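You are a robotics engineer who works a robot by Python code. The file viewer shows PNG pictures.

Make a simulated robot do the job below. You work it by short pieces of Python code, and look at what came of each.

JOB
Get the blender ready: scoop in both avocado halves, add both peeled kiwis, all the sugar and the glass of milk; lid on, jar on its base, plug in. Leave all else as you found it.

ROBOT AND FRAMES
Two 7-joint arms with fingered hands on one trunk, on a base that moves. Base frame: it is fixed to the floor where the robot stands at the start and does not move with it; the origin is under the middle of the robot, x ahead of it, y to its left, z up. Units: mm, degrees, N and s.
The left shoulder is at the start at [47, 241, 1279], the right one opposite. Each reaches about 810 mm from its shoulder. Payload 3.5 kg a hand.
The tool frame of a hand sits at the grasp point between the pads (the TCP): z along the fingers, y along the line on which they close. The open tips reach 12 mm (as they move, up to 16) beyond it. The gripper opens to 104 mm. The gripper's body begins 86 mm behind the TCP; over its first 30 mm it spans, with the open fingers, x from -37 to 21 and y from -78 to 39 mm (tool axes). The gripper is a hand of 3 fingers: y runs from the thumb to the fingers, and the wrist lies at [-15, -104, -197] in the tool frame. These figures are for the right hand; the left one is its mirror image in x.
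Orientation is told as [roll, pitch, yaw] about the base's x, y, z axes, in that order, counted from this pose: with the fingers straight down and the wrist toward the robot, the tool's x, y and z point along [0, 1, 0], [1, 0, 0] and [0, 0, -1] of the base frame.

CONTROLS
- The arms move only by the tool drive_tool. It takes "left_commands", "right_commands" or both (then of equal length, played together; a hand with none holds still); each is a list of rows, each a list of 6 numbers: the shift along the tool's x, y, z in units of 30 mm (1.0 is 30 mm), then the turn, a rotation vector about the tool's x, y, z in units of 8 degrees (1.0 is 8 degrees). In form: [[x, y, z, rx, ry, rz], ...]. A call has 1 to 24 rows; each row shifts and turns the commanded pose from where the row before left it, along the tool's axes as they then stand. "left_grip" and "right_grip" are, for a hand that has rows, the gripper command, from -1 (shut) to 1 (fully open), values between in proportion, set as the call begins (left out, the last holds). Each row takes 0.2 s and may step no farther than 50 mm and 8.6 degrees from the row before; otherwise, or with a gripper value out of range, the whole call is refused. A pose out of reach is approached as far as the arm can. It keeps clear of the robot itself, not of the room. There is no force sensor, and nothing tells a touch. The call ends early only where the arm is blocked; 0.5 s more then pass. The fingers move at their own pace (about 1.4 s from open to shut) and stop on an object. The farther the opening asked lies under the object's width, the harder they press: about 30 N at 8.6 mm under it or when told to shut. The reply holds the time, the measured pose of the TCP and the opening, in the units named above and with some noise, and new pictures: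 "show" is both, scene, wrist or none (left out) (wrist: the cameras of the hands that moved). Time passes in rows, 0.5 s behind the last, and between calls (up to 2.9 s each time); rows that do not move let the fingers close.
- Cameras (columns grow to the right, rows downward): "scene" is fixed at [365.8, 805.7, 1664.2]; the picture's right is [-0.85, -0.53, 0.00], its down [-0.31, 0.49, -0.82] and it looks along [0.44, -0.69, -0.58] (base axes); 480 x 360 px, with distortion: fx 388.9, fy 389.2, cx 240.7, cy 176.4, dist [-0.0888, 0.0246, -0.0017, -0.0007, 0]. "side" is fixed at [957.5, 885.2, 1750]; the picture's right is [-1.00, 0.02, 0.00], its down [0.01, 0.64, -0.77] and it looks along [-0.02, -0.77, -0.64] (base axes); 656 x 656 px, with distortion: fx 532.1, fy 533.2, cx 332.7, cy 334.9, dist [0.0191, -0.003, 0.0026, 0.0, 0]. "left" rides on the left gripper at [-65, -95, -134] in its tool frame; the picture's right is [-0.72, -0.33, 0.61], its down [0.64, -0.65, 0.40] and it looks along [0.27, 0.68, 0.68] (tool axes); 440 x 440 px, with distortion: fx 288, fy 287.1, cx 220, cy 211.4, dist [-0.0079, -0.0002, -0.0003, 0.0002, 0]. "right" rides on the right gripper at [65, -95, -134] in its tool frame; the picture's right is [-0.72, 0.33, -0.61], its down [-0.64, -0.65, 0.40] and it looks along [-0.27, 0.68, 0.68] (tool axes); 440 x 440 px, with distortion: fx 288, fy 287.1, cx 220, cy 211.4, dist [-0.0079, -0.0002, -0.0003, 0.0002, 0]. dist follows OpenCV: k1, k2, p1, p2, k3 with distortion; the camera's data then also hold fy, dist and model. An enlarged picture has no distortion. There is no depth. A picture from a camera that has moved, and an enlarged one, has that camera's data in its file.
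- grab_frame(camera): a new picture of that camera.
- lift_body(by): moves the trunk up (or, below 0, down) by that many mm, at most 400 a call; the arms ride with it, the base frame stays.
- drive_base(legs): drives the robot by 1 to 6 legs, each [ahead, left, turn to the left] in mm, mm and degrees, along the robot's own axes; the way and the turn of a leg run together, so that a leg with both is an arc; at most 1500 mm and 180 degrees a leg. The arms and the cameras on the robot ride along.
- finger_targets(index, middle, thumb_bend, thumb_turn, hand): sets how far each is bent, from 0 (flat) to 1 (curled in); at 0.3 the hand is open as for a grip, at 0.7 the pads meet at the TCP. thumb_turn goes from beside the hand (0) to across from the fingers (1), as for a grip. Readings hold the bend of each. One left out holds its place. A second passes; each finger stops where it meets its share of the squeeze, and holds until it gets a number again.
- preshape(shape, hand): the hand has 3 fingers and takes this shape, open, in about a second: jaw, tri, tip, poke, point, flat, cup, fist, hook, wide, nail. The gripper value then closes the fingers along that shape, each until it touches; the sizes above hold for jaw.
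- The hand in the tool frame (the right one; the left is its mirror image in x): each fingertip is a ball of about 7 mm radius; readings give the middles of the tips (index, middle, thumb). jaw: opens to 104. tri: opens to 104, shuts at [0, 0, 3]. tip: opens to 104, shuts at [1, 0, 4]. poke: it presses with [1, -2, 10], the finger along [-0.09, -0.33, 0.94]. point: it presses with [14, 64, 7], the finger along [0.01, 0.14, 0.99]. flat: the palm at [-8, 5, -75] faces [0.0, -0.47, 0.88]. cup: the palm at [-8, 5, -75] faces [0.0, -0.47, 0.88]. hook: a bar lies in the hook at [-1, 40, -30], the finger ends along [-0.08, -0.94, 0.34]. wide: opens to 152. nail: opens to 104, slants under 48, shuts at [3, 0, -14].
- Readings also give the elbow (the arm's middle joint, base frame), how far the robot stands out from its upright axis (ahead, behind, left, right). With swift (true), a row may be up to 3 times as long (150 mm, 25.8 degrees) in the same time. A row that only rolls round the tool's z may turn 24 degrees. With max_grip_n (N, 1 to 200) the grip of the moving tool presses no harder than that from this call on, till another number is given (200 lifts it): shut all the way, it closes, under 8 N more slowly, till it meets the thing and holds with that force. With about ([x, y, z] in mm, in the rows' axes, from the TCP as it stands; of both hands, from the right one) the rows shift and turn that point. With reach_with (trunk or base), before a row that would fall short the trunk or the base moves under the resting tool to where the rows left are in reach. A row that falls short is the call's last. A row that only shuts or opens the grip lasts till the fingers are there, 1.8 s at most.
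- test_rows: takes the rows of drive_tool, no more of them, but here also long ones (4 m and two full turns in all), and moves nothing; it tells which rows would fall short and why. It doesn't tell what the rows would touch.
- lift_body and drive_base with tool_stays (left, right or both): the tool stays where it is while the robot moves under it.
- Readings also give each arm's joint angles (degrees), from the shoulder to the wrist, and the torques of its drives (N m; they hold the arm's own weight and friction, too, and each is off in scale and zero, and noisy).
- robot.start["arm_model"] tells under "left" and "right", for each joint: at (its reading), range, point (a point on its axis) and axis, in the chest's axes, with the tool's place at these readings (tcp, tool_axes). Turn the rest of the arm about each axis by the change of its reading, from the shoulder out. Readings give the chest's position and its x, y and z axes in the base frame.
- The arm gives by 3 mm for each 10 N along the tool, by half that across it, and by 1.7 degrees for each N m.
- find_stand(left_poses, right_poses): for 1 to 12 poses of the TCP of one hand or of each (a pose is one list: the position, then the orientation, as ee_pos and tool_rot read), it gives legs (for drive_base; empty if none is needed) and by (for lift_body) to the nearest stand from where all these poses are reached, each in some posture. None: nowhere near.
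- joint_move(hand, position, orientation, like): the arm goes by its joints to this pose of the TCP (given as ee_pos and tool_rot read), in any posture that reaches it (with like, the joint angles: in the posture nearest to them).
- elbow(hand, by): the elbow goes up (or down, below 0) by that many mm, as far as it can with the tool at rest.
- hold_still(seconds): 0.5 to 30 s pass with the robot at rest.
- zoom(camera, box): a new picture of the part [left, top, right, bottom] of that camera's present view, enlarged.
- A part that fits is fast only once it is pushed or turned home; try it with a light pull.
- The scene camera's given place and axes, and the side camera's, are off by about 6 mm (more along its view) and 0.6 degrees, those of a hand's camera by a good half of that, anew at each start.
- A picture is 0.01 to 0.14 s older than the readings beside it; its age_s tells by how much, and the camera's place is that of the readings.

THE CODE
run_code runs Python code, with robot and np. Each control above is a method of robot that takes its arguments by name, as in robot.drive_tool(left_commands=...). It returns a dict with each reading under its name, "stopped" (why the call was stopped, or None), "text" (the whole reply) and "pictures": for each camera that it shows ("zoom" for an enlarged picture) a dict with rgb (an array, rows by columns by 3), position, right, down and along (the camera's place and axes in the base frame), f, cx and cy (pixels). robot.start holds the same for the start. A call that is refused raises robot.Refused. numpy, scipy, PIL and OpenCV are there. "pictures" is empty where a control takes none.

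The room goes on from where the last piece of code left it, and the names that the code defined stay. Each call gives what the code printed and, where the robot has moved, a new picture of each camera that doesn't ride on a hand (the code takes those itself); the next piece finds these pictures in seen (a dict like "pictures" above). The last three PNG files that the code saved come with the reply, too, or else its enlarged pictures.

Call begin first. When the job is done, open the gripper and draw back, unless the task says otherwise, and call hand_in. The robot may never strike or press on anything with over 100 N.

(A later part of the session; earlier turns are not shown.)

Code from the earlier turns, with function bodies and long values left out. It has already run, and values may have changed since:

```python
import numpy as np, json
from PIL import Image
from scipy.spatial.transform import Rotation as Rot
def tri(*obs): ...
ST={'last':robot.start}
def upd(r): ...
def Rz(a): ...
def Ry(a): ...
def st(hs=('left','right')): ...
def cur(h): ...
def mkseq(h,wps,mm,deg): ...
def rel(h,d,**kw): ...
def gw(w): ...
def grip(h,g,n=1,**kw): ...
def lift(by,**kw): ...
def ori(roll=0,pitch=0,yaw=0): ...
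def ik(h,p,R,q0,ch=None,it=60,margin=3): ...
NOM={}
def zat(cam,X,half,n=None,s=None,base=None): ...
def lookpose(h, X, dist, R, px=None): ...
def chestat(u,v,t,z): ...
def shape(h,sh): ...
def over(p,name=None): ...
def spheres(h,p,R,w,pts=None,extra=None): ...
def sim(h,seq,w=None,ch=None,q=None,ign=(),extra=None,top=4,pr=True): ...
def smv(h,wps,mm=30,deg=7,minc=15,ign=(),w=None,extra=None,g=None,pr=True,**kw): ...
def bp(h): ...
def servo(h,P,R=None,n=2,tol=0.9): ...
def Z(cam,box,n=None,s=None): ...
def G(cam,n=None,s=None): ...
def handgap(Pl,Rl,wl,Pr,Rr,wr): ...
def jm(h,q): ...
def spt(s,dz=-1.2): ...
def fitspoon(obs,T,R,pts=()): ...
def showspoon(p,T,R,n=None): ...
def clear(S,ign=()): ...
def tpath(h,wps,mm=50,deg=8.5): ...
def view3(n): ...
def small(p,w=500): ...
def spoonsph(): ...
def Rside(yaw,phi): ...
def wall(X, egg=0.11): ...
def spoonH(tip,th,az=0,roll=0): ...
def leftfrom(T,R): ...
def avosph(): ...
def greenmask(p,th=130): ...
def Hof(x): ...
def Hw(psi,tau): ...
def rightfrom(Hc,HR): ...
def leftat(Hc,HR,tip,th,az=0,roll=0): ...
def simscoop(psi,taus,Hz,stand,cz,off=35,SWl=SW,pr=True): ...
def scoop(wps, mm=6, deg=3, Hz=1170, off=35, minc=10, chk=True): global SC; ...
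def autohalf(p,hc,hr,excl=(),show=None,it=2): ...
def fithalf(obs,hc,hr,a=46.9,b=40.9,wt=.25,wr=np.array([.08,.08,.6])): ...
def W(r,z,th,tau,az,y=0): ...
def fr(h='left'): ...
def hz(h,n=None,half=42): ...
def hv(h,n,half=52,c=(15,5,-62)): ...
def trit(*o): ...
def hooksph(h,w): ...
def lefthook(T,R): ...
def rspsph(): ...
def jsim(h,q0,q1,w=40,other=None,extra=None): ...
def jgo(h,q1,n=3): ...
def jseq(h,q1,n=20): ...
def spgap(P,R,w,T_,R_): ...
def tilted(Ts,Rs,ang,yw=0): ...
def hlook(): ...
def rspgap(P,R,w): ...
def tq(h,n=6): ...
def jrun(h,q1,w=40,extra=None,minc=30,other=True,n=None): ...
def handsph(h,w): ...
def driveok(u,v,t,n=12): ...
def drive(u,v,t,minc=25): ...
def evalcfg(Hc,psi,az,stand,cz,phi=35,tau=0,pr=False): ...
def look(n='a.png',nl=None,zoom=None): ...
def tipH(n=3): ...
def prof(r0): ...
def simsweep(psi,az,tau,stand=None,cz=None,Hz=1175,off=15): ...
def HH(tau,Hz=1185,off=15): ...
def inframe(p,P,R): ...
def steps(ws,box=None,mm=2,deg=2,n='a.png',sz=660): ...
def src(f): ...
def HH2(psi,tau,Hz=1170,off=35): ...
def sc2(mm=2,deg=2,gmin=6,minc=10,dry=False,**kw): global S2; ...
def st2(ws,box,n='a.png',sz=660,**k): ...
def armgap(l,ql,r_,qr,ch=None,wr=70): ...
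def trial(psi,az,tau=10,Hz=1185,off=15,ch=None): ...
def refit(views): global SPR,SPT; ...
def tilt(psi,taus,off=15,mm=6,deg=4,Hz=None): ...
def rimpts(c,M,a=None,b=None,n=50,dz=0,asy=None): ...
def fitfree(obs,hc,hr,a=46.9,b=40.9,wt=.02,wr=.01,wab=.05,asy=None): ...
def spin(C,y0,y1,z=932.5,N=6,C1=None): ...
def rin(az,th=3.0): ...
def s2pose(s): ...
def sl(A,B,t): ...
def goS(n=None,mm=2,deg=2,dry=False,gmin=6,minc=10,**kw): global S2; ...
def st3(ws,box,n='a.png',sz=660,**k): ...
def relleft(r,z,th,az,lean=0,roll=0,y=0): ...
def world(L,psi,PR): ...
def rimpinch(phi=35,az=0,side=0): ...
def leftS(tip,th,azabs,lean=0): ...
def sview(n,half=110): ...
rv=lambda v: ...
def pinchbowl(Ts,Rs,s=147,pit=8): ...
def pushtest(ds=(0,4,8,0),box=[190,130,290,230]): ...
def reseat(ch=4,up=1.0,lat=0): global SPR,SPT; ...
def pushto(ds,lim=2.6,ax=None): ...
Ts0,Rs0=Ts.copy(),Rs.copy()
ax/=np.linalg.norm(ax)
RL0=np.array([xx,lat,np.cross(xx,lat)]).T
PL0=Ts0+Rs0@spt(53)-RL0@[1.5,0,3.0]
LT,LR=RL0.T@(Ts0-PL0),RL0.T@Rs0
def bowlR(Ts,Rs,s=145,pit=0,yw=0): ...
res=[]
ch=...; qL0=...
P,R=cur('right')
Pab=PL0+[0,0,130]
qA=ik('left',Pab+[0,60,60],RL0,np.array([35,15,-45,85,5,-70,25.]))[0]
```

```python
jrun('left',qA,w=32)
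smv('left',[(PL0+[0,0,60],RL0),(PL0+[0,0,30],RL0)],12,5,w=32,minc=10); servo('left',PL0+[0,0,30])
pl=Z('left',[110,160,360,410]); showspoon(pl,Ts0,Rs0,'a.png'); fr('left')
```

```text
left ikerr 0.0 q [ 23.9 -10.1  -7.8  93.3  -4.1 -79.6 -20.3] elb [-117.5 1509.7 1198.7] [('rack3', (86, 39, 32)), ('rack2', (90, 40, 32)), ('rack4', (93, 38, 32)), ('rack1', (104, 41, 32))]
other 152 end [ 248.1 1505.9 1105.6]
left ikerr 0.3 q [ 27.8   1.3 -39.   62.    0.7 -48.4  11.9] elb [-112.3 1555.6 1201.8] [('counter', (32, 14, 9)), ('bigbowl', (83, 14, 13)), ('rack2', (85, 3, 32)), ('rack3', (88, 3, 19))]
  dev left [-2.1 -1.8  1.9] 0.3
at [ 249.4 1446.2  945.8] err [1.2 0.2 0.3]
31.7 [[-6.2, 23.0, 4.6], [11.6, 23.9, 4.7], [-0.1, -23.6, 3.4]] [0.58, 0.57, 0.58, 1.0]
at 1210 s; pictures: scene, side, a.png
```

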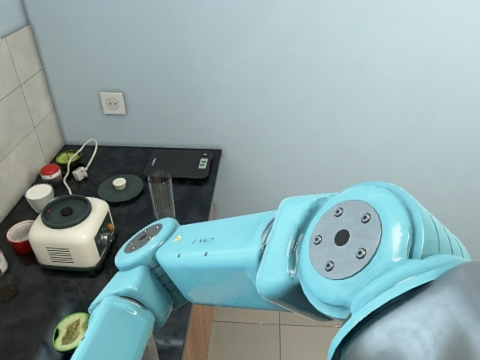

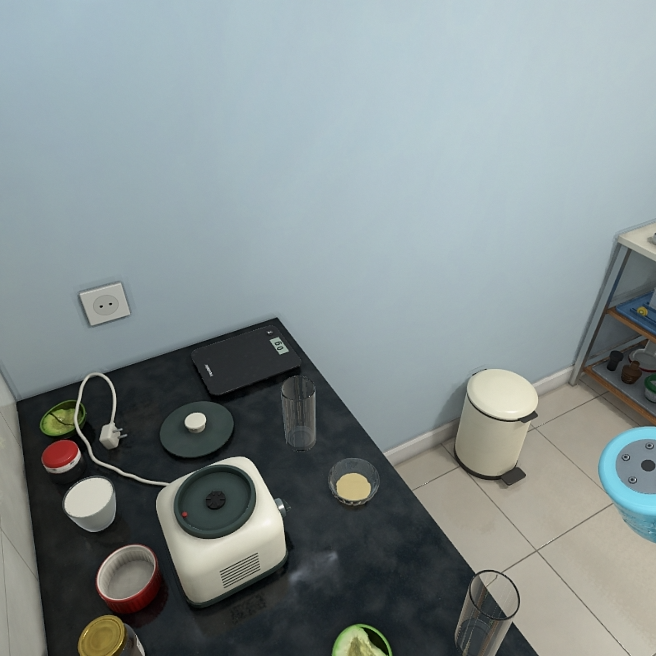

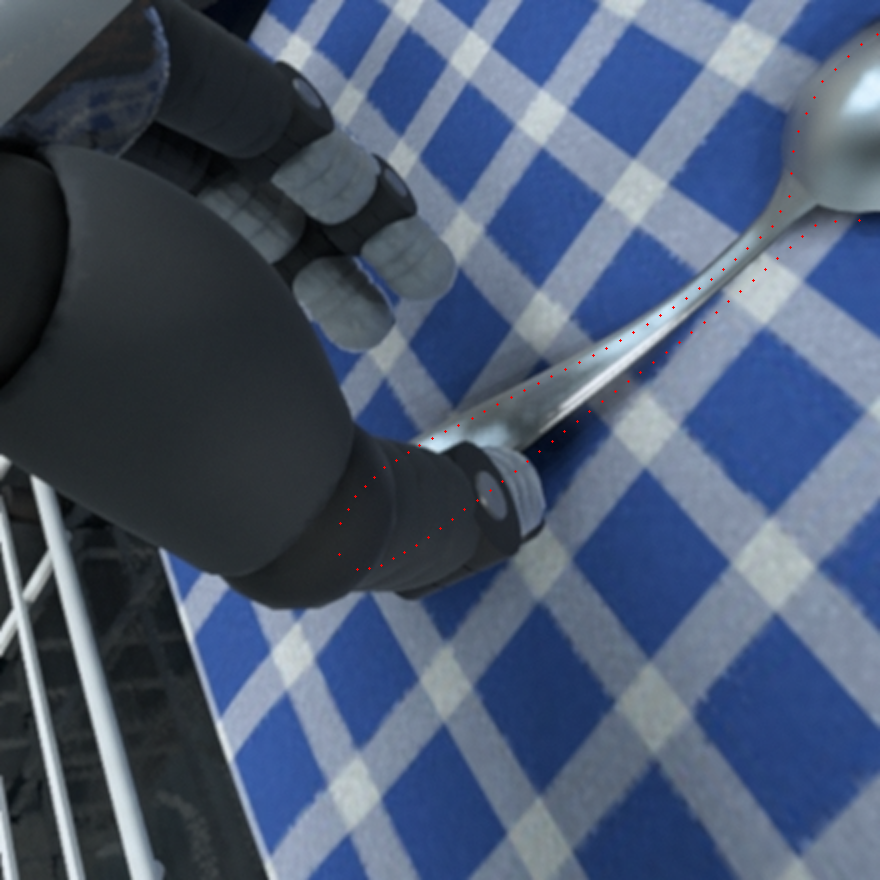

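```python
Ts0=Ts0+[0.7,0,2.3]; PL1=PL0+[0.7,0,1.8]
rel('left',PL1+[0,0,6]-bp('left')[0],mm=5); servo('left',PL1,n=1); BXL=[150,170,330,350]
i1=small(showspoon(Z('left',BXL),Ts0,Rs0),660); fr('left')
grip('left',-1,10,max_grip_n=7); upd(robot.hold_still(seconds=.5)); fr('left'); i2=small(showspoon(Z('left',BXL),Ts0,Rs0),660)
Image.fromarray(np.hstack([i1,i2])).save('a.png')
```

```text
dev left [-1.5 -0.9  2.5] 0.3
at [ 248.6 1446.4  918.2] err [-0.4  0.5  0.8]
31.7 [[-6.2, 23.0, 4.6], [11.6, 23.9, 4.7], [-0.1, -23.6, 3.4]] [0.58, 0.57, 0.58, 1.0]
0.1 [[-6.1, 3.7, 3.3], [11.1, 3.5, 3.0], [0.2, -5.6, 2.3]] [0.7, 0.71, 0.7, 1.0]
at 1216 s; pictures: scene, side, a.png
```

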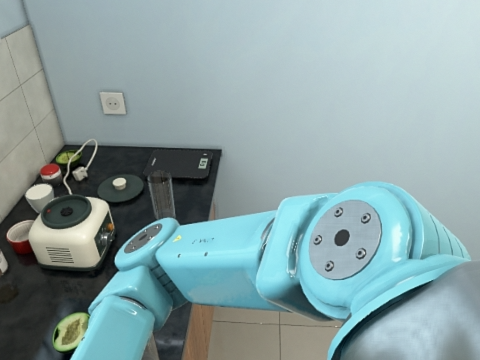

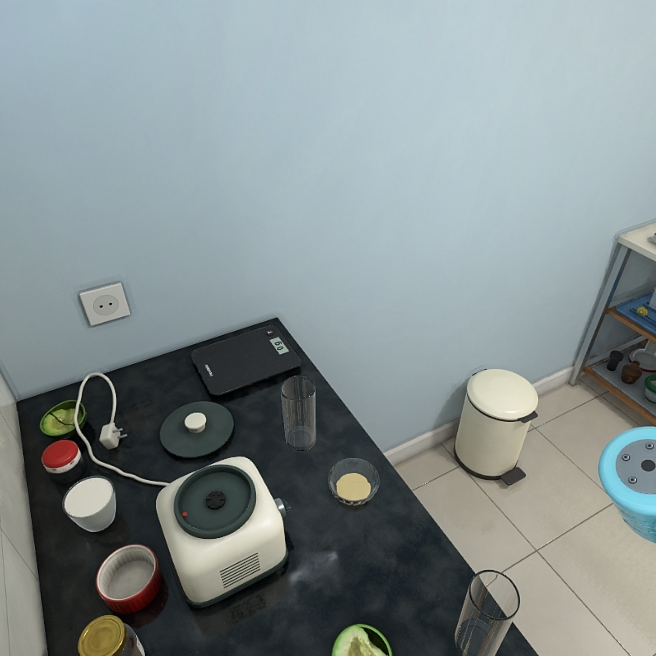

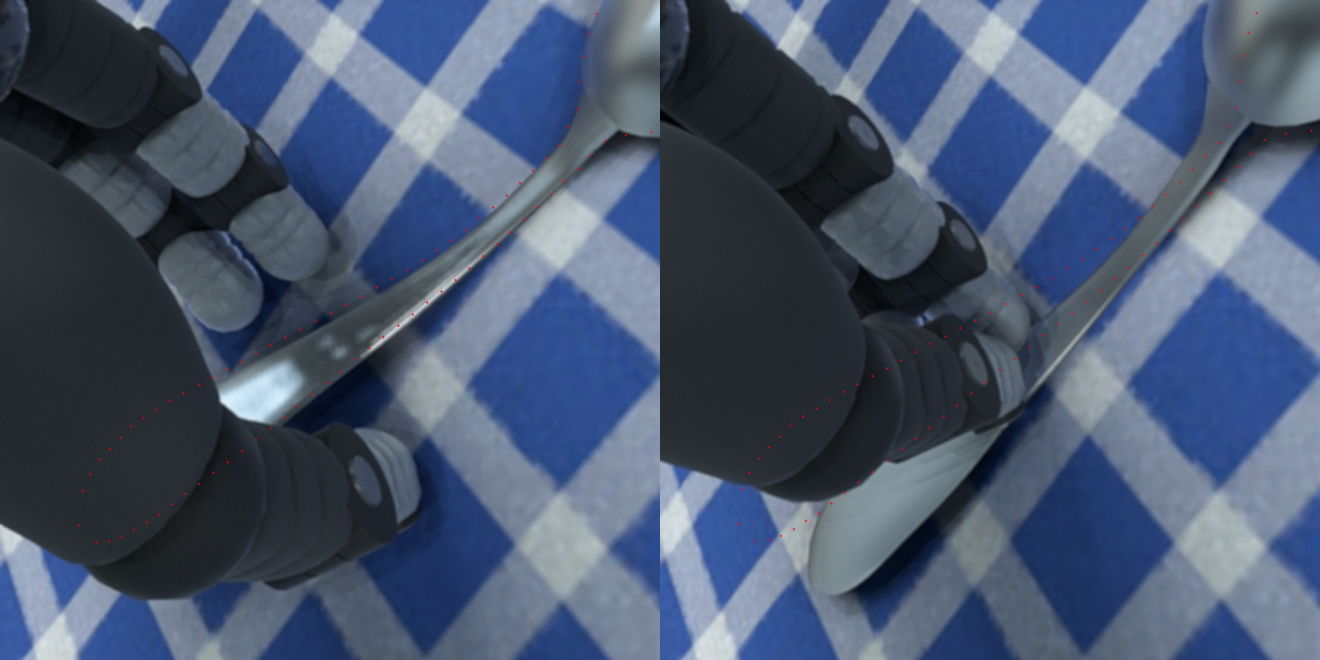

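```python
rel('left',[0,0,6],mm=2); grip('left',gw(34),6); rel('left',[0,0,14],mm=4)
pl=Z('left',[110,130,390,410]); showspoon(pl,Ts0,Rs0,'a.png'); fr('left'); print(bp('left')[0])
pr=zat('right',[240,1430,910],70); 
if pr: showspoon(pr,Ts0,Rs0,'b.png')
```

```text
dev left [-2.3 -2.6  1.9] 0.3
  dev left [-2.2 -2.4  1.6] 0.3
33.7 [[-5.5, 24.4, 4.1], [10.8, 24.6, 4.3], [0.0, -25.1, 2.9]] [0.57, 0.57, 0.57, 1.0]
[ 248.2 1446.4  936.9]
out of view -33.11384133857399 102.77261039724974
at 1220 s; pictures: scene, side, a.png
```

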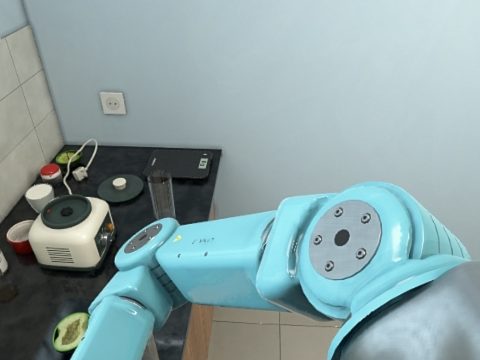

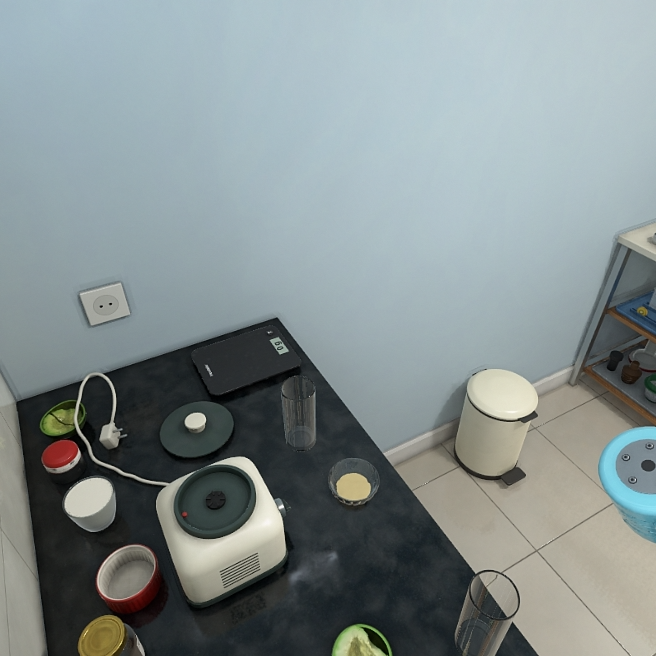

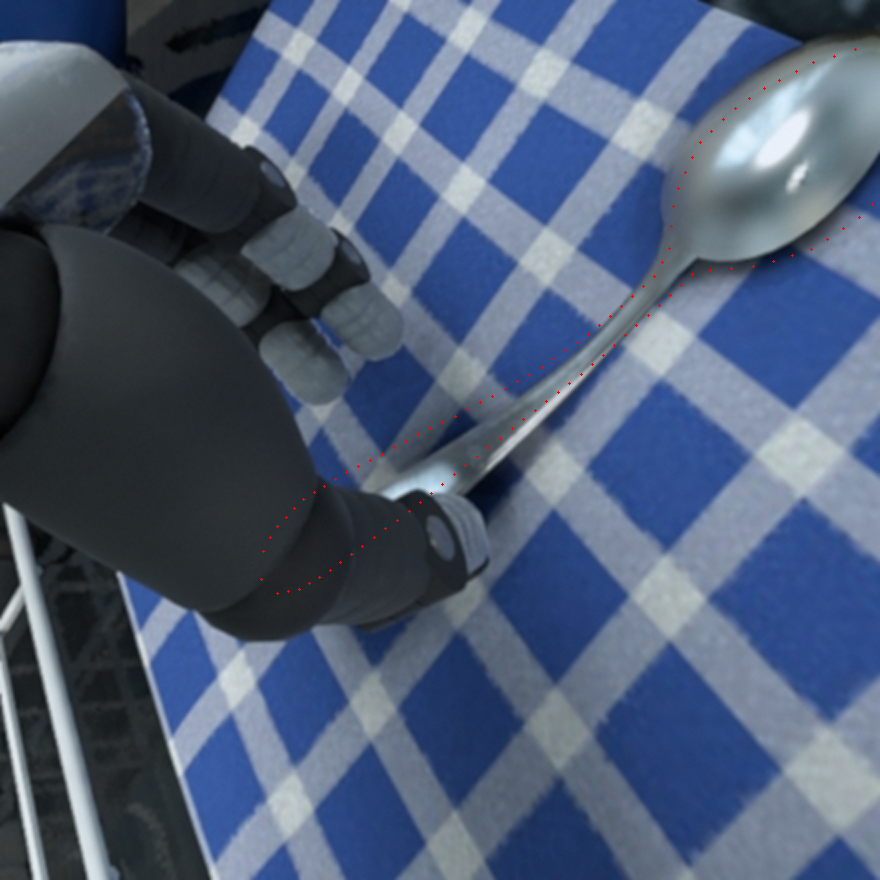

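```python
rel('left',[-25,45,55],mm=10)
X=np.array([240,1425,912.]); PLa=zat('left',X,115,'a.png')
Rl=ori(0,-10,50); Pl=lookpose('right',X,300,Rl,(130,150)); print(Pl,handgap(*cur('left'),34,Pl,Rl,50))
smv('right',[(Pl+[-30,0,70],sl(cur('right')[1],Rl,.6)),(Pl,Rl)],15,6,w=50,minc=25)
PRa=zat('right',X,100,'b.png')
```

```text
dev left [-2.7 -0.6  2.3] 0.3
[ 232.4 1274.   978.1] (146.4, (np.int64(0), np.int64(0)))
right ikerr 0.0 q [ 47.5  36.2 -86.6  84.3  26.4 -22.2  37.6] elb [  28.6  946.3 1283.9] [('jhandle', (-4, 16, 10)), ('jar', (14, 16, 36)), ('board4', (45, 16, 32)), ('board9', (53, 16, 32))]
[('jhandle', (-4, 16, 10)), ('jar', (14, 16, 36)), ('board4', (45, 16, 32)), ('board9', (53, 16, 32))]
Traceback (most recent call last):
  File "code306", line 4, in <module>
    smv('right',[(Pl+[-30,0,70],sl(cur('right')[1],Rl,.6)),(Pl,Rl)],15,6,w=50,minc=25)
    ~~~^^^^^^^^^^^^^^^^^^^^^^^^^^^^^^^^^^^^^^^^^^^^^^^^^^^^^^^^^^^^^^^^^^^^^^^^^^^^^^^
  File "code28", line 7, in smv
    if b[0][1][0]<minc: print(b); raise RuntimeError('too close')
                                  ^^^^^^^^^^^^^^^^^^^^^^^^^^^^^^^
RuntimeError: too close
at 1222 s; pictures: scene, side, a.png
```

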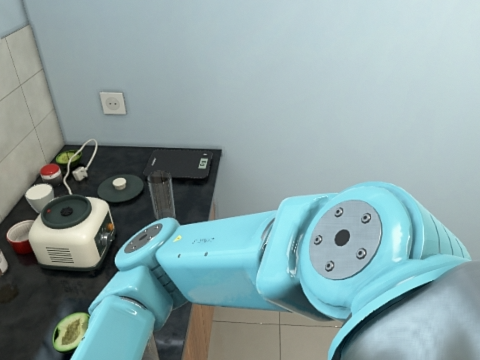

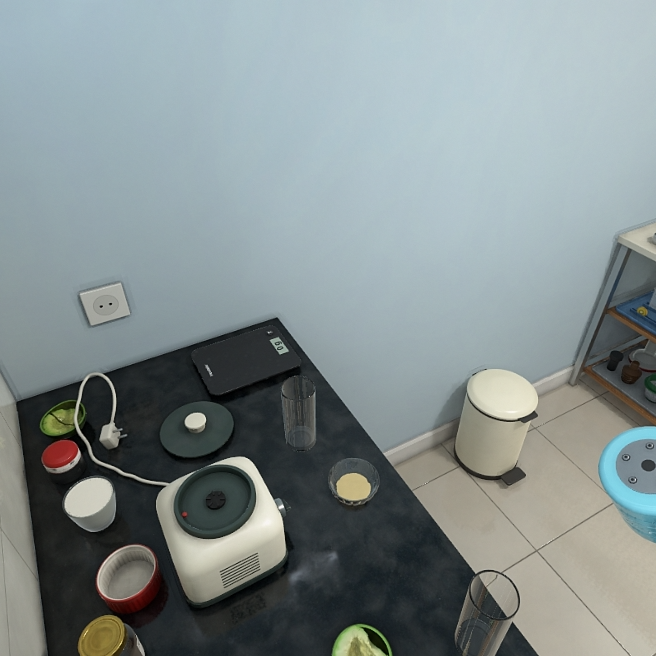

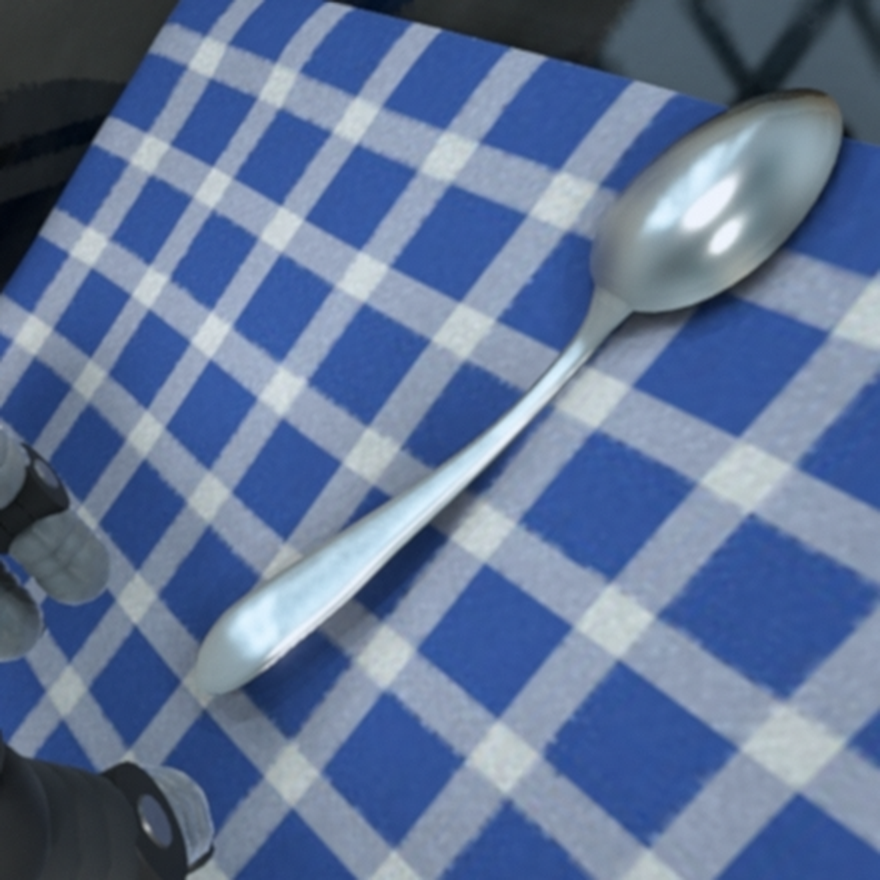

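```python
Rl=ori(0,-5,-75); Pl=lookpose('left',X,270,Rl,(300,150)); print(Pl)
smv('left',[(cur('left')[0]+[0,0,40],cur('left')[1]),(Pl,Rl)],15,6,w=34,minc=20)
PLb=zat('left',X,110,'b.png')
```

```text
[ 294.4 1539.6  964. ]
left ikerr 68.6 q [ 53.   12.5 -57.7  28.   99.7 -62.2 -93.9] elb [ -33.7 1623.3 1289.7] [('rack3', (-6, 13, 24)), ('rack4', (-4, 13, 24)), ('rack2', (23, 11, 25)), ('rack5', (29, 13, 23))]
[('rack3', (-6, 13, 24)), ('rack4', (-4, 13, 24)), ('rack2', (23, 11, 25)), ('rack5', (29, 13, 23))]
Traceback (most recent call last):
  File "code307", line 2, in <module>
    smv('left',[(cur('left')[0]+[0,0,40],cur('left')[1]),(Pl,Rl)],15,6,w=34,minc=20)
    ~~~^^^^^^^^^^^^^^^^^^^^^^^^^^^^^^^^^^^^^^^^^^^^^^^^^^^^^^^^^^^^^^^^^^^^^^^^^^^^^
  File "code28", line 7, in smv
    if b[0][1][0]<minc: print(b); raise RuntimeError('too close')
                                  ^^^^^^^^^^^^^^^^^^^^^^^^^^^^^^^
RuntimeError: too close
at 1222 s; pictures: none, as the robot has not moved
```

```python
best=[]
for R_ in (ori(0,0,25),ori(0,15,25),ori(20,0,20),ori(-25,0,0),ori(0,20,-20),ori(0,20,-50),ori(0,-30,0)):
    P_=lookpose('left',X,270,R_,(300,150)); e,b,q=sim('left',mkseq('left',[(P_,R_)],15,6),w=34,pr=False); d=(P_+R_@NOM['left'][0]-X); d/=np.linalg.norm(d); d0=PLa['position']-X; d0/=np.linalg.norm(d0)
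    best.append((round(np.degrees(np.arccos(d@d0))),round(e),b[0],P_,R_,handgap(P_,R_,34,*cur('right'),50)[0])); print(best[-1][:4],best[-1][5])
ok=[x for x in best if x[1]<2 and x[2][1][0]>25 and x[5]>40]; x=max(ok,key=lambda x:x[0])
smv('left',[(x[3],x[4])],15,6,w=34,minc=20); PLb=zat('left',X,110,'b.png')
```

```text
(18, 0, ('counter', (60, 7, 9)), array([ 122.1, 1460.8,  972.3])) 134.3
(12, 0, ('rack1', (66, 7, 12)), array([ 139.1, 1468.7,  994. ])) 139.1
(27, 0, ('counter', (78, 0, 9)), array([ 134.4, 1446.9,  996.8])) 71.4
(24, 0, ('rack0', (-21, 6, 35)), array([ 148.3, 1525. ,  931.9])) 281.5
(15, 0, ('rack1', (40, 3, 29)), array([ 206.5, 1524.7, 1000. ])) 210.5
(27, 0, ('rack3', (25, 6, 29)), array([ 260.9, 1528.1, 1000. ])) 261.4
(41, 0, ('counter', (-5, 8, 32)), array([ 130.4, 1507.2,  918.3])) 281.0
left ikerr 0.0 q [ 16.2  -0.9 -48.   87.2 -30.  -91.6  48.2] elb [-167.2 1531.4 1175.5] [('counter', (78, 0, 9)), ('rack2', (80, 0, 32)), ('rack3', (80, 0, 19)), ('rack1', (82, 0, 32))]
  dev left [-2.2 -1.9  0.8] 0.2
at 1224 s; pictures: scene, side, b.png
```

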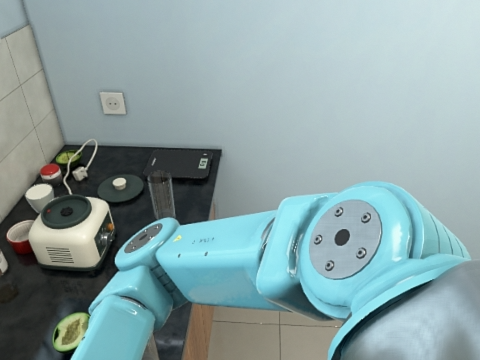

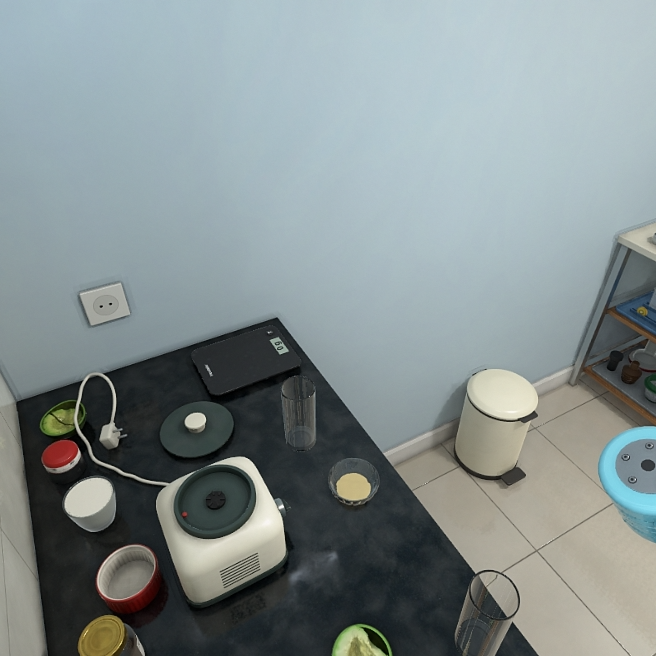

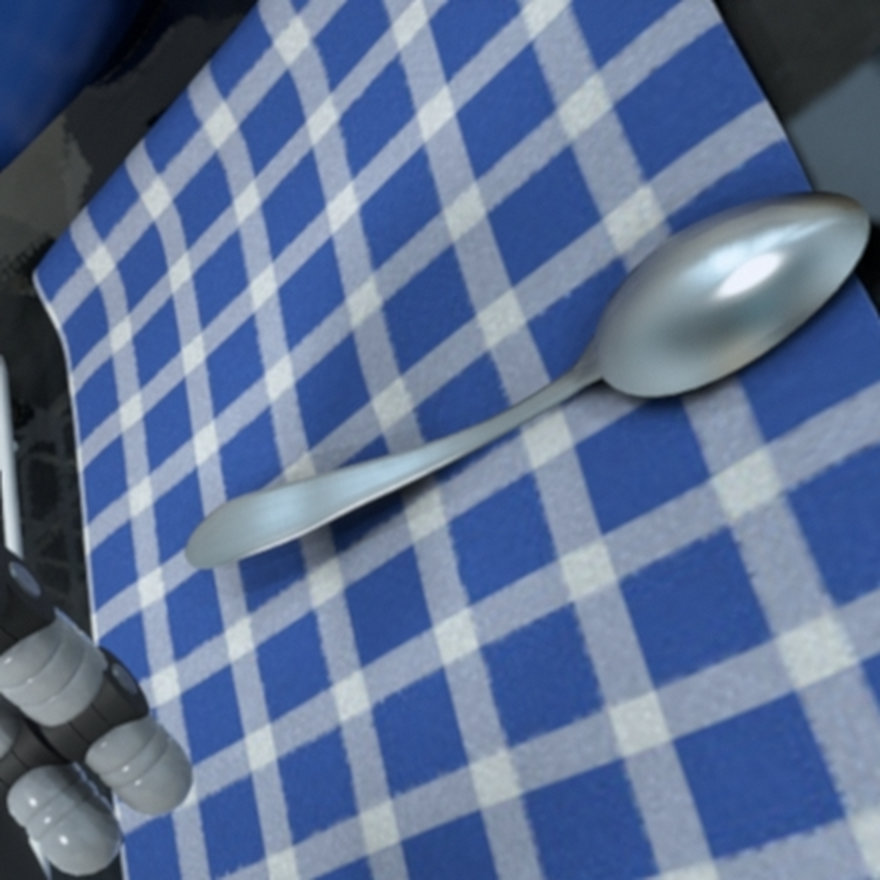

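```python
Q1=np.array([(200,650),(230,610),(290,570),(370,515),(450,463),(520,402),(575,340),(596,290),(245,685),(300,640),(370,578),(450,502),(520,432),(585,360),(592,255),(615,205),(670,152),(740,106),(800,88),(835,103),(842,150),(820,205),(770,262),(710,300),(660,313)],float)
Q2=np.array([(195,530),(240,498),(320,475),(410,450),(490,420),(560,378),(230,563),(300,538),(380,498),(460,458),(530,418),(590,387),(600,322),(640,265),(700,223),(780,196),(840,196),(868,225),(855,275),(800,330),(730,375),(660,398),(620,392)],float)
Ts0,Rs0,e=fitspoon([(PLa,Q1),(PLb,Q2)],Ts0,Rs0,pts=[(PLa,0,203,688),(PLb,0,187,560),(PLa,167.5,830,97),(PLb,167.5,866,212)]); print(e,Rs0.round(2))
for s in (0,20,30,40,60,80,90,100,110,140,167): print(s,(Ts0+Rs0@spt(s)).round(1))
print('towel',tri((PLa,595,400),(PLb,548,440)),tri((PLa,750,478),(PLb,745,485)),tri((PLa,620,620),(PLb,590,570)),tri((PLa,462,330),(PLb,392,405)))
showspoon(PLb,Ts0,Rs0,'a.png');
```

```text
0.8020649511109502 [[-0.2 -1.   0.1]
 [-1.   0.2  0.1]
 [-0.1 -0.1 -1. ]]
0 [ 255.2 1501.7  925.7]
20 [ 251.6 1482.1  923.2]
30 [ 249.9 1472.5  920.4]
40 [ 248.2 1462.8  917. ]
60 [ 244.8 1443.6  910.8]
80 [ 241.4 1424.3  905.1]
90 [ 239.6 1414.5  903.5]
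100 [ 237.8 1404.7  903.2]
110 [ 235.8 1394.8  904. ]
140 [ 229.9 1365.1  905.7]
167 [ 224.9 1338.7  903.2]
towel (array([ 229.6, 1406.5,  901.1]), [0.1, 0.1]) (array([ 228.3, 1398.1,  832.5]), [3.8, 3.8]) (array([ 233.8, 1443.2,  830.6]), [3.0, 3.0]) (array([ 229.2, 1411.6,  947.3]), [2.8, 2.8])
at 1224 s; pictures: a.png
```

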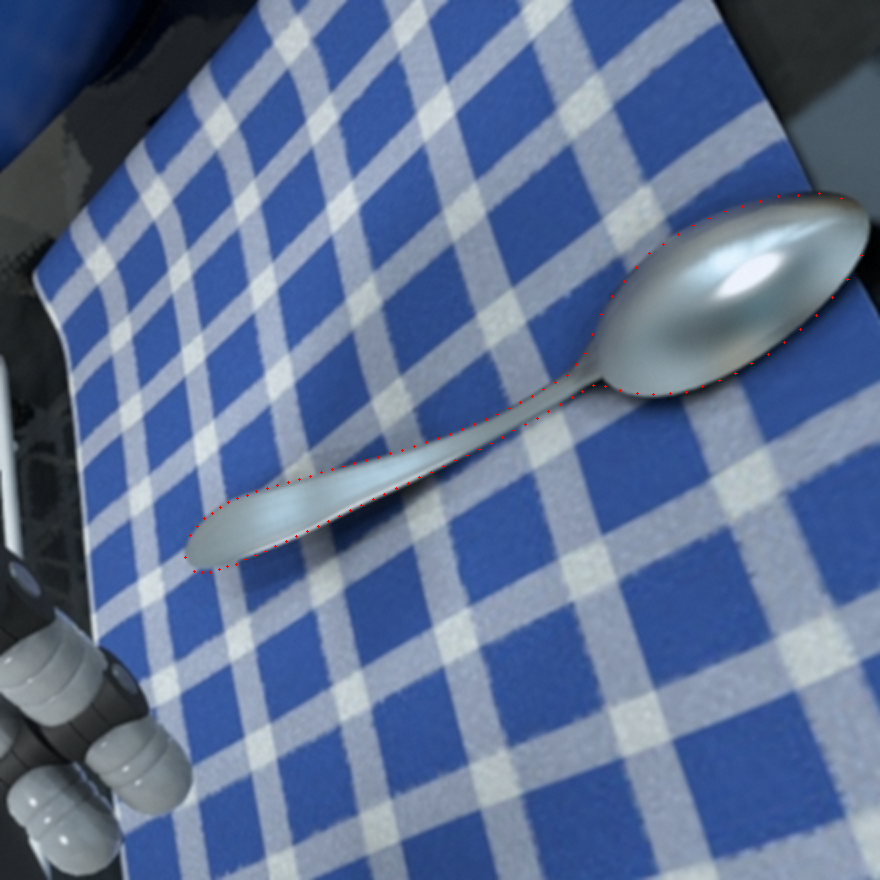

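```python
ax=Rs0@(spt(52)-spt(32)); ax/=np.linalg.norm(ax); lat=np.cross([0,0,1],ax); lat/=np.linalg.norm(lat); lat*=np.sign(lat[0])
xx=-(ax*.65+np.r_[ax[:2],0]*.35); xx/=np.linalg.norm(xx); RL0=np.array([xx,lat,np.cross(xx,lat)]).T
PL1=Ts0+Rs0@spt(43)-RL0@[1.5,0,0.0]; print(PL1,xx)
smv('left',[(PL1+[0,0,60],RL0),(PL1+[0,0,20],RL0)],12,5,w=34,minc=10); servo('left',PL1+[0,0,20])
rel('left',[0,0,-16],mm=4); servo('left',PL1,n=2,tol=.6)
i1=small(showspoon(Z('left',BXL),Ts0,Rs0),660); fr('left')
grip('left',-1,10,max_grip_n=7); upd(robot.hold_still(seconds=.5)); fr('left'); i2=small(showspoon(Z('left',BXL),Ts0,Rs0),660)
Image.fromarray(np.hstack([i1,i2])).save('a.png')
```

```text
[ 247.4 1458.5  915.8] [0.2 1.  0.2]
left ikerr 0.3 q [ 30.    2.8 -45.6  59.2  -3.6 -48.9  24.8] elb [-105.4 1562.2 1207.1] [('counter', (23, 13, 9)), ('bigbowl', (82, 13, 13)), ('rack1', (96, 13, 36)), ('rack2', (97, 13, 36))]
at [ 247.8 1458.7  935.3] err [ 0.3  0.1 -0.5]
at [ 247.8 1458.5  916.1] err [0.4 0.  0.3]
33.3 [[-5.5, 24.4, 4.1], [10.8, 24.6, 4.3], [0.0, -25.1, 2.9]] [0.57, 0.57, 0.57, 1.0]
  dev left [-1.5 -2.5  2.9] 0.1
0.1 [[-5.3, 2.5, 3.4], [9.9, 0.9, 2.7], [-0.1, -5.7, 1.2]] [0.71, 0.71, 0.71, 1.0]
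at 1234 s; pictures: scene, side, a.png
```

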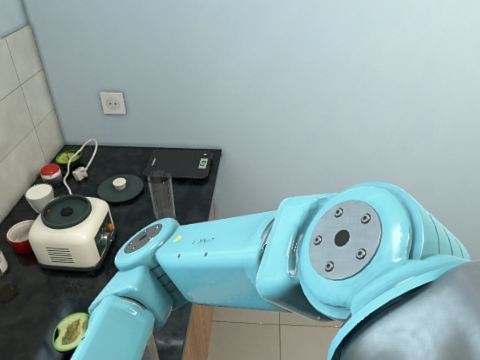

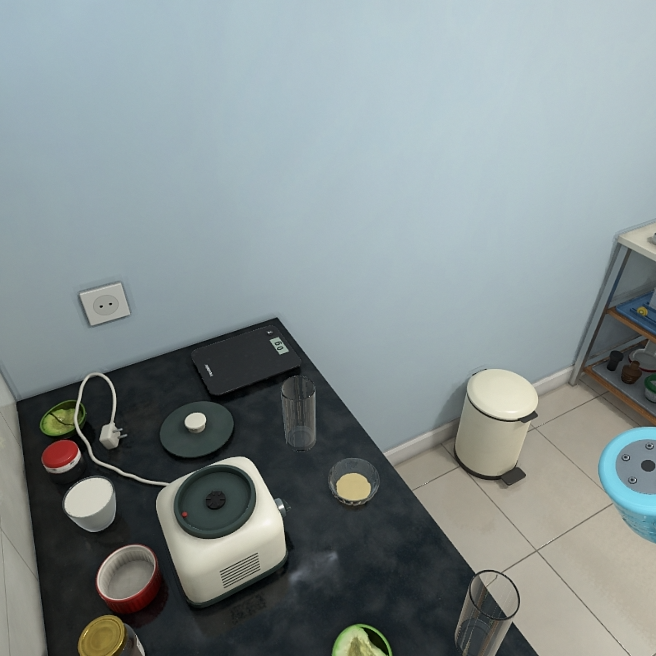

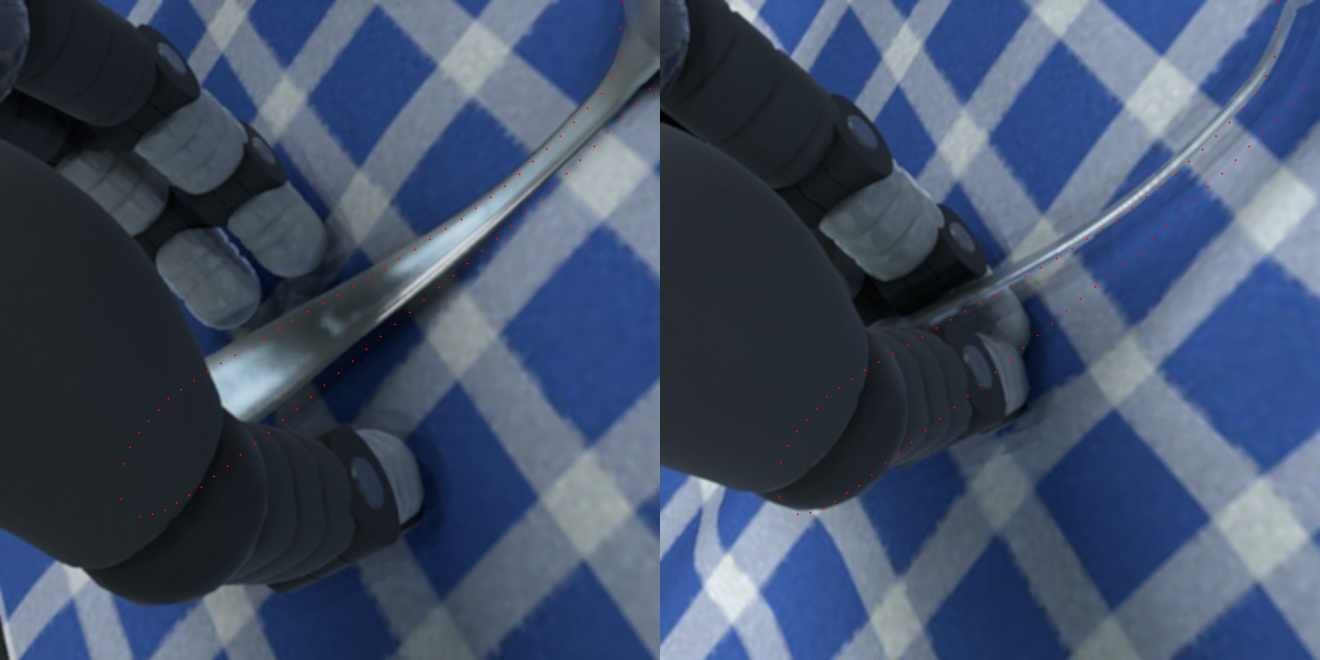

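```python
BXL2=[150,60,440,350]
i1=small(over(Z('left',BXL2)),660)
rel('left',[0,0,20],mm=3); upd(robot.hold_still(seconds=.5)); fr('left'); i2=small(over(Z('left',BXL2)),660)
Image.fromarray(np.hstack([i1,i2])).save('a.png')
```

```text
0.1 [[-5.3, 2.5, 3.4], [9.9, 0.9, 2.7], [-0.1, -5.7, 1.2]] [0.71, 0.71, 0.71, 1.0]
at 1236 s; pictures: scene, side, a.png
```

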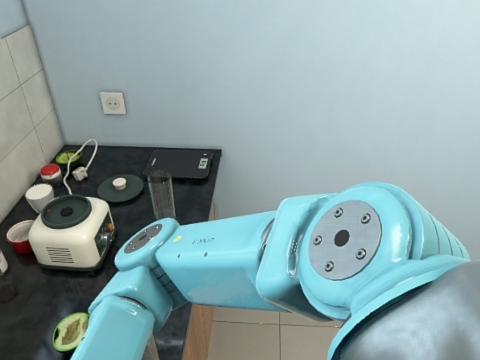

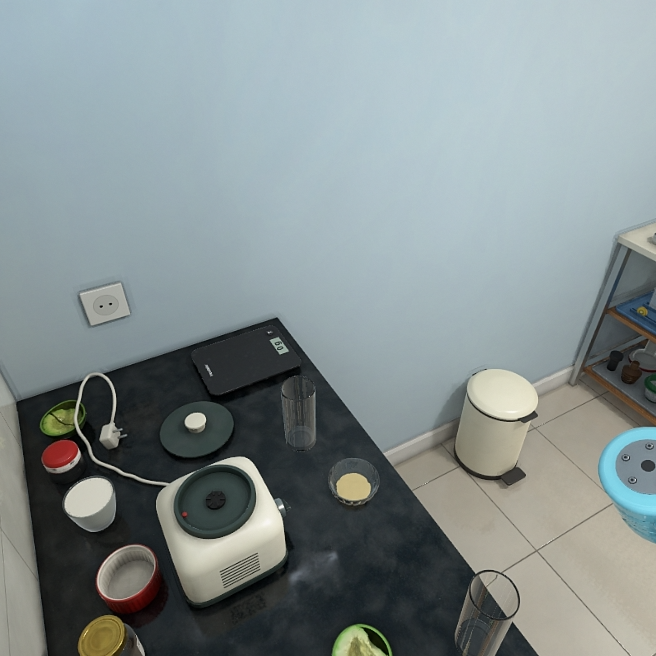

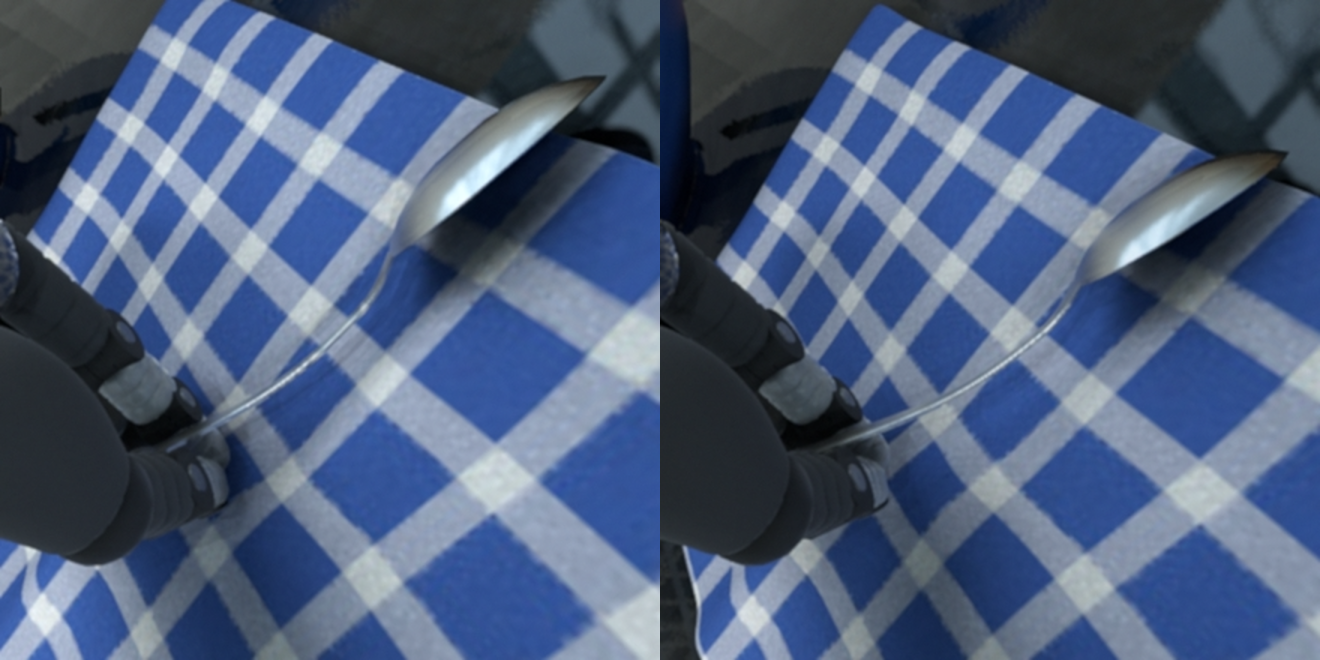

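```python
PLc=Z('left',BXL2); bL=G('left')
Q1=np.array([(840-660,443),(900-660,417),(960-660,392),(1020-660,353),(1065-660,305),(1080-660,280)],float)*880/660
Pl_,Rl_=cur('left'); piv=Pl_+Rl_@[1.5,0,-6]
bc=np.array([230,1368,917.]); axn=(bc-piv)/np.linalg.norm(bc-piv); print(piv,axn)
yawS=np.degrees(np.arctan2(-axn[1],-axn[0]))-90
for tl in (20,30,40):
  for tr in (25,35,45):
    Rl=ori(0,0,yawS)@Ry(-tl); Pl=piv-Rl@[1.5,0,-6]; Rr=ori(0,0,yawS)@Ry(tr); Pr=bc-Rr@[-1.5,0,3]
    e1,b1,q1=sim('left',mkseq('left',[(Pl,Rl)],10,5),w=0,pr=False,ign=('counter',)); e2,b2,q2=sim('right',mkseq('right',[(Pr+[-30,-30,120],Rr),(Pr,Rr)],15,6),w=44,pr=False)
    print(tl,tr,Rl[:,2].round(2),Rr[:,2].round(2),handgap(Pl,Rl,0,Pr,Rr,44)[0],round(e1),b1[0],round(e2),b2[:2])
```

```text
[ 248.7 1460.5  939.7] [-0.2 -1.  -0.2]
20 25 [-0.1 -0.3 -0.9] [ 0.1  0.4 -0.9] 28.8 0 ('rack2', (22, 6, 36)) 0 [('counter', (4, 22, 19)), ('jhandle', (22, 19, 10))]
20 35 [-0.1 -0.3 -0.9] [ 0.1  0.6 -0.8] 57.1 0 ('rack2', (22, 6, 36)) 0 [('counter', (3, 22, 19)), ('jhandle', (15, 20, 10))]
20 45 [-0.1 -0.3 -0.9] [ 0.1  0.7 -0.7] 67.2 0 ('rack2', (22, 6, 36)) 0 [('counter', (2, 22, 19)), ('jhandle', (10, 21, 10))]
30 25 [-0.1 -0.5 -0.9] [ 0.1  0.4 -0.9] 55.6 0 ('rack2', (-1, 8, 36)) 0 [('counter', (4, 22, 19)), ('jhandle', (22, 19, 10))]
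30 35 [-0.1 -0.5 -0.9] [ 0.1  0.6 -0.8] 66.0 0 ('rack2', (-1, 8, 36)) 0 [('counter', (3, 22, 19)), ('jhandle', (15, 20, 10))]
30 45 [-0.1 -0.5 -0.9] [ 0.1  0.7 -0.7] 66.5 0 ('rack2', (-1, 8, 36)) 0 [('counter', (2, 22, 19)), ('jhandle', (10, 21, 10))]
40 25 [-0.1 -0.6 -0.8] [ 0.1  0.4 -0.9] 65.5 10 ('rack2', (-25, 10, 36)) 0 [('counter', (4, 22, 19)), ('jhandle', (22, 19, 10))]
40 35 [-0.1 -0.6 -0.8] [ 0.1  0.6 -0.8] 65.7 10 ('rack2', (-25, 10, 36)) 0 [('counter', (3, 22, 19)), ('jhandle', (15, 20, 10))]
40 45 [-0.1 -0.6 -0.8] [ 0.1  0.7 -0.7] 66.2 10 ('rack2', (-25, 10, 36)) 0 [('counter', (2, 22, 19)), ('jhandle', (10, 21, 10))]
at 1236 s; pictures: 2118_zoom.png
```

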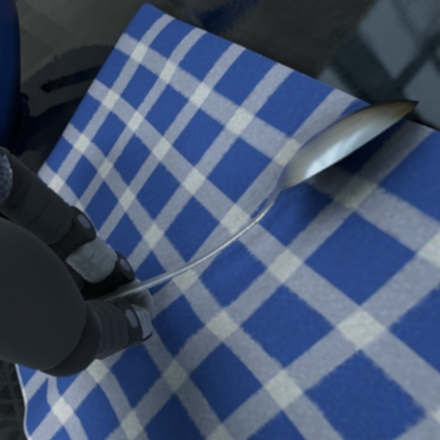

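```python
Rl=ori(0,0,yawS)@Ry(-15); Pl=piv-Rl@[1.5,0,-6]; Rr=ori(0,0,yawS)@Ry(30); Pr=bc-Rr@[-1.5,0,3]
smv('left',[(Pl,Rl)],5,2.5,w=0,minc=10)
wr=[(np.array([140,1290,1120.]),Rr),(Pr+[-25,0,110],Rr),(Pr+[0,0,45],Rr)]; print(min(handgap(Pl,Rl,0,*x,44)[0] for x in mkseq('right',wr,15,6)))
smv('right',wr,15,6,w=44,g=gw(44),minc=15,max_grip_n=7)
PRa=Z('right',[30,130,310,410],'a.png'); PLc=Z('left',BXL2,'b.png')
```

```text
left ikerr 0.0 q [ 32.8   8.8 -40.1  52.2  43.2 -37.6  -0.7] elb [ -98.1 1598.2 1217.3] [('counter', (20, 10, 19)), ('rack2', (33, 10, 36)), ('rack1', (38, 10, 36)), ('rack3', (47, 10, 36))]
35.6
right ikerr 0.3 q [ 32.9  15.8 -70.7  76.8  -6.  -49.5 109.6] elb [ -12.2 1039.7 1213.7] [('jhandle', (20, 22, 10)), ('counter', (49, 22, 19)), ('jar', (70, 22, 10)), ('board9', (105, 22, 13))]
at 1243 s; pictures: scene, side, a.png, b.png
```

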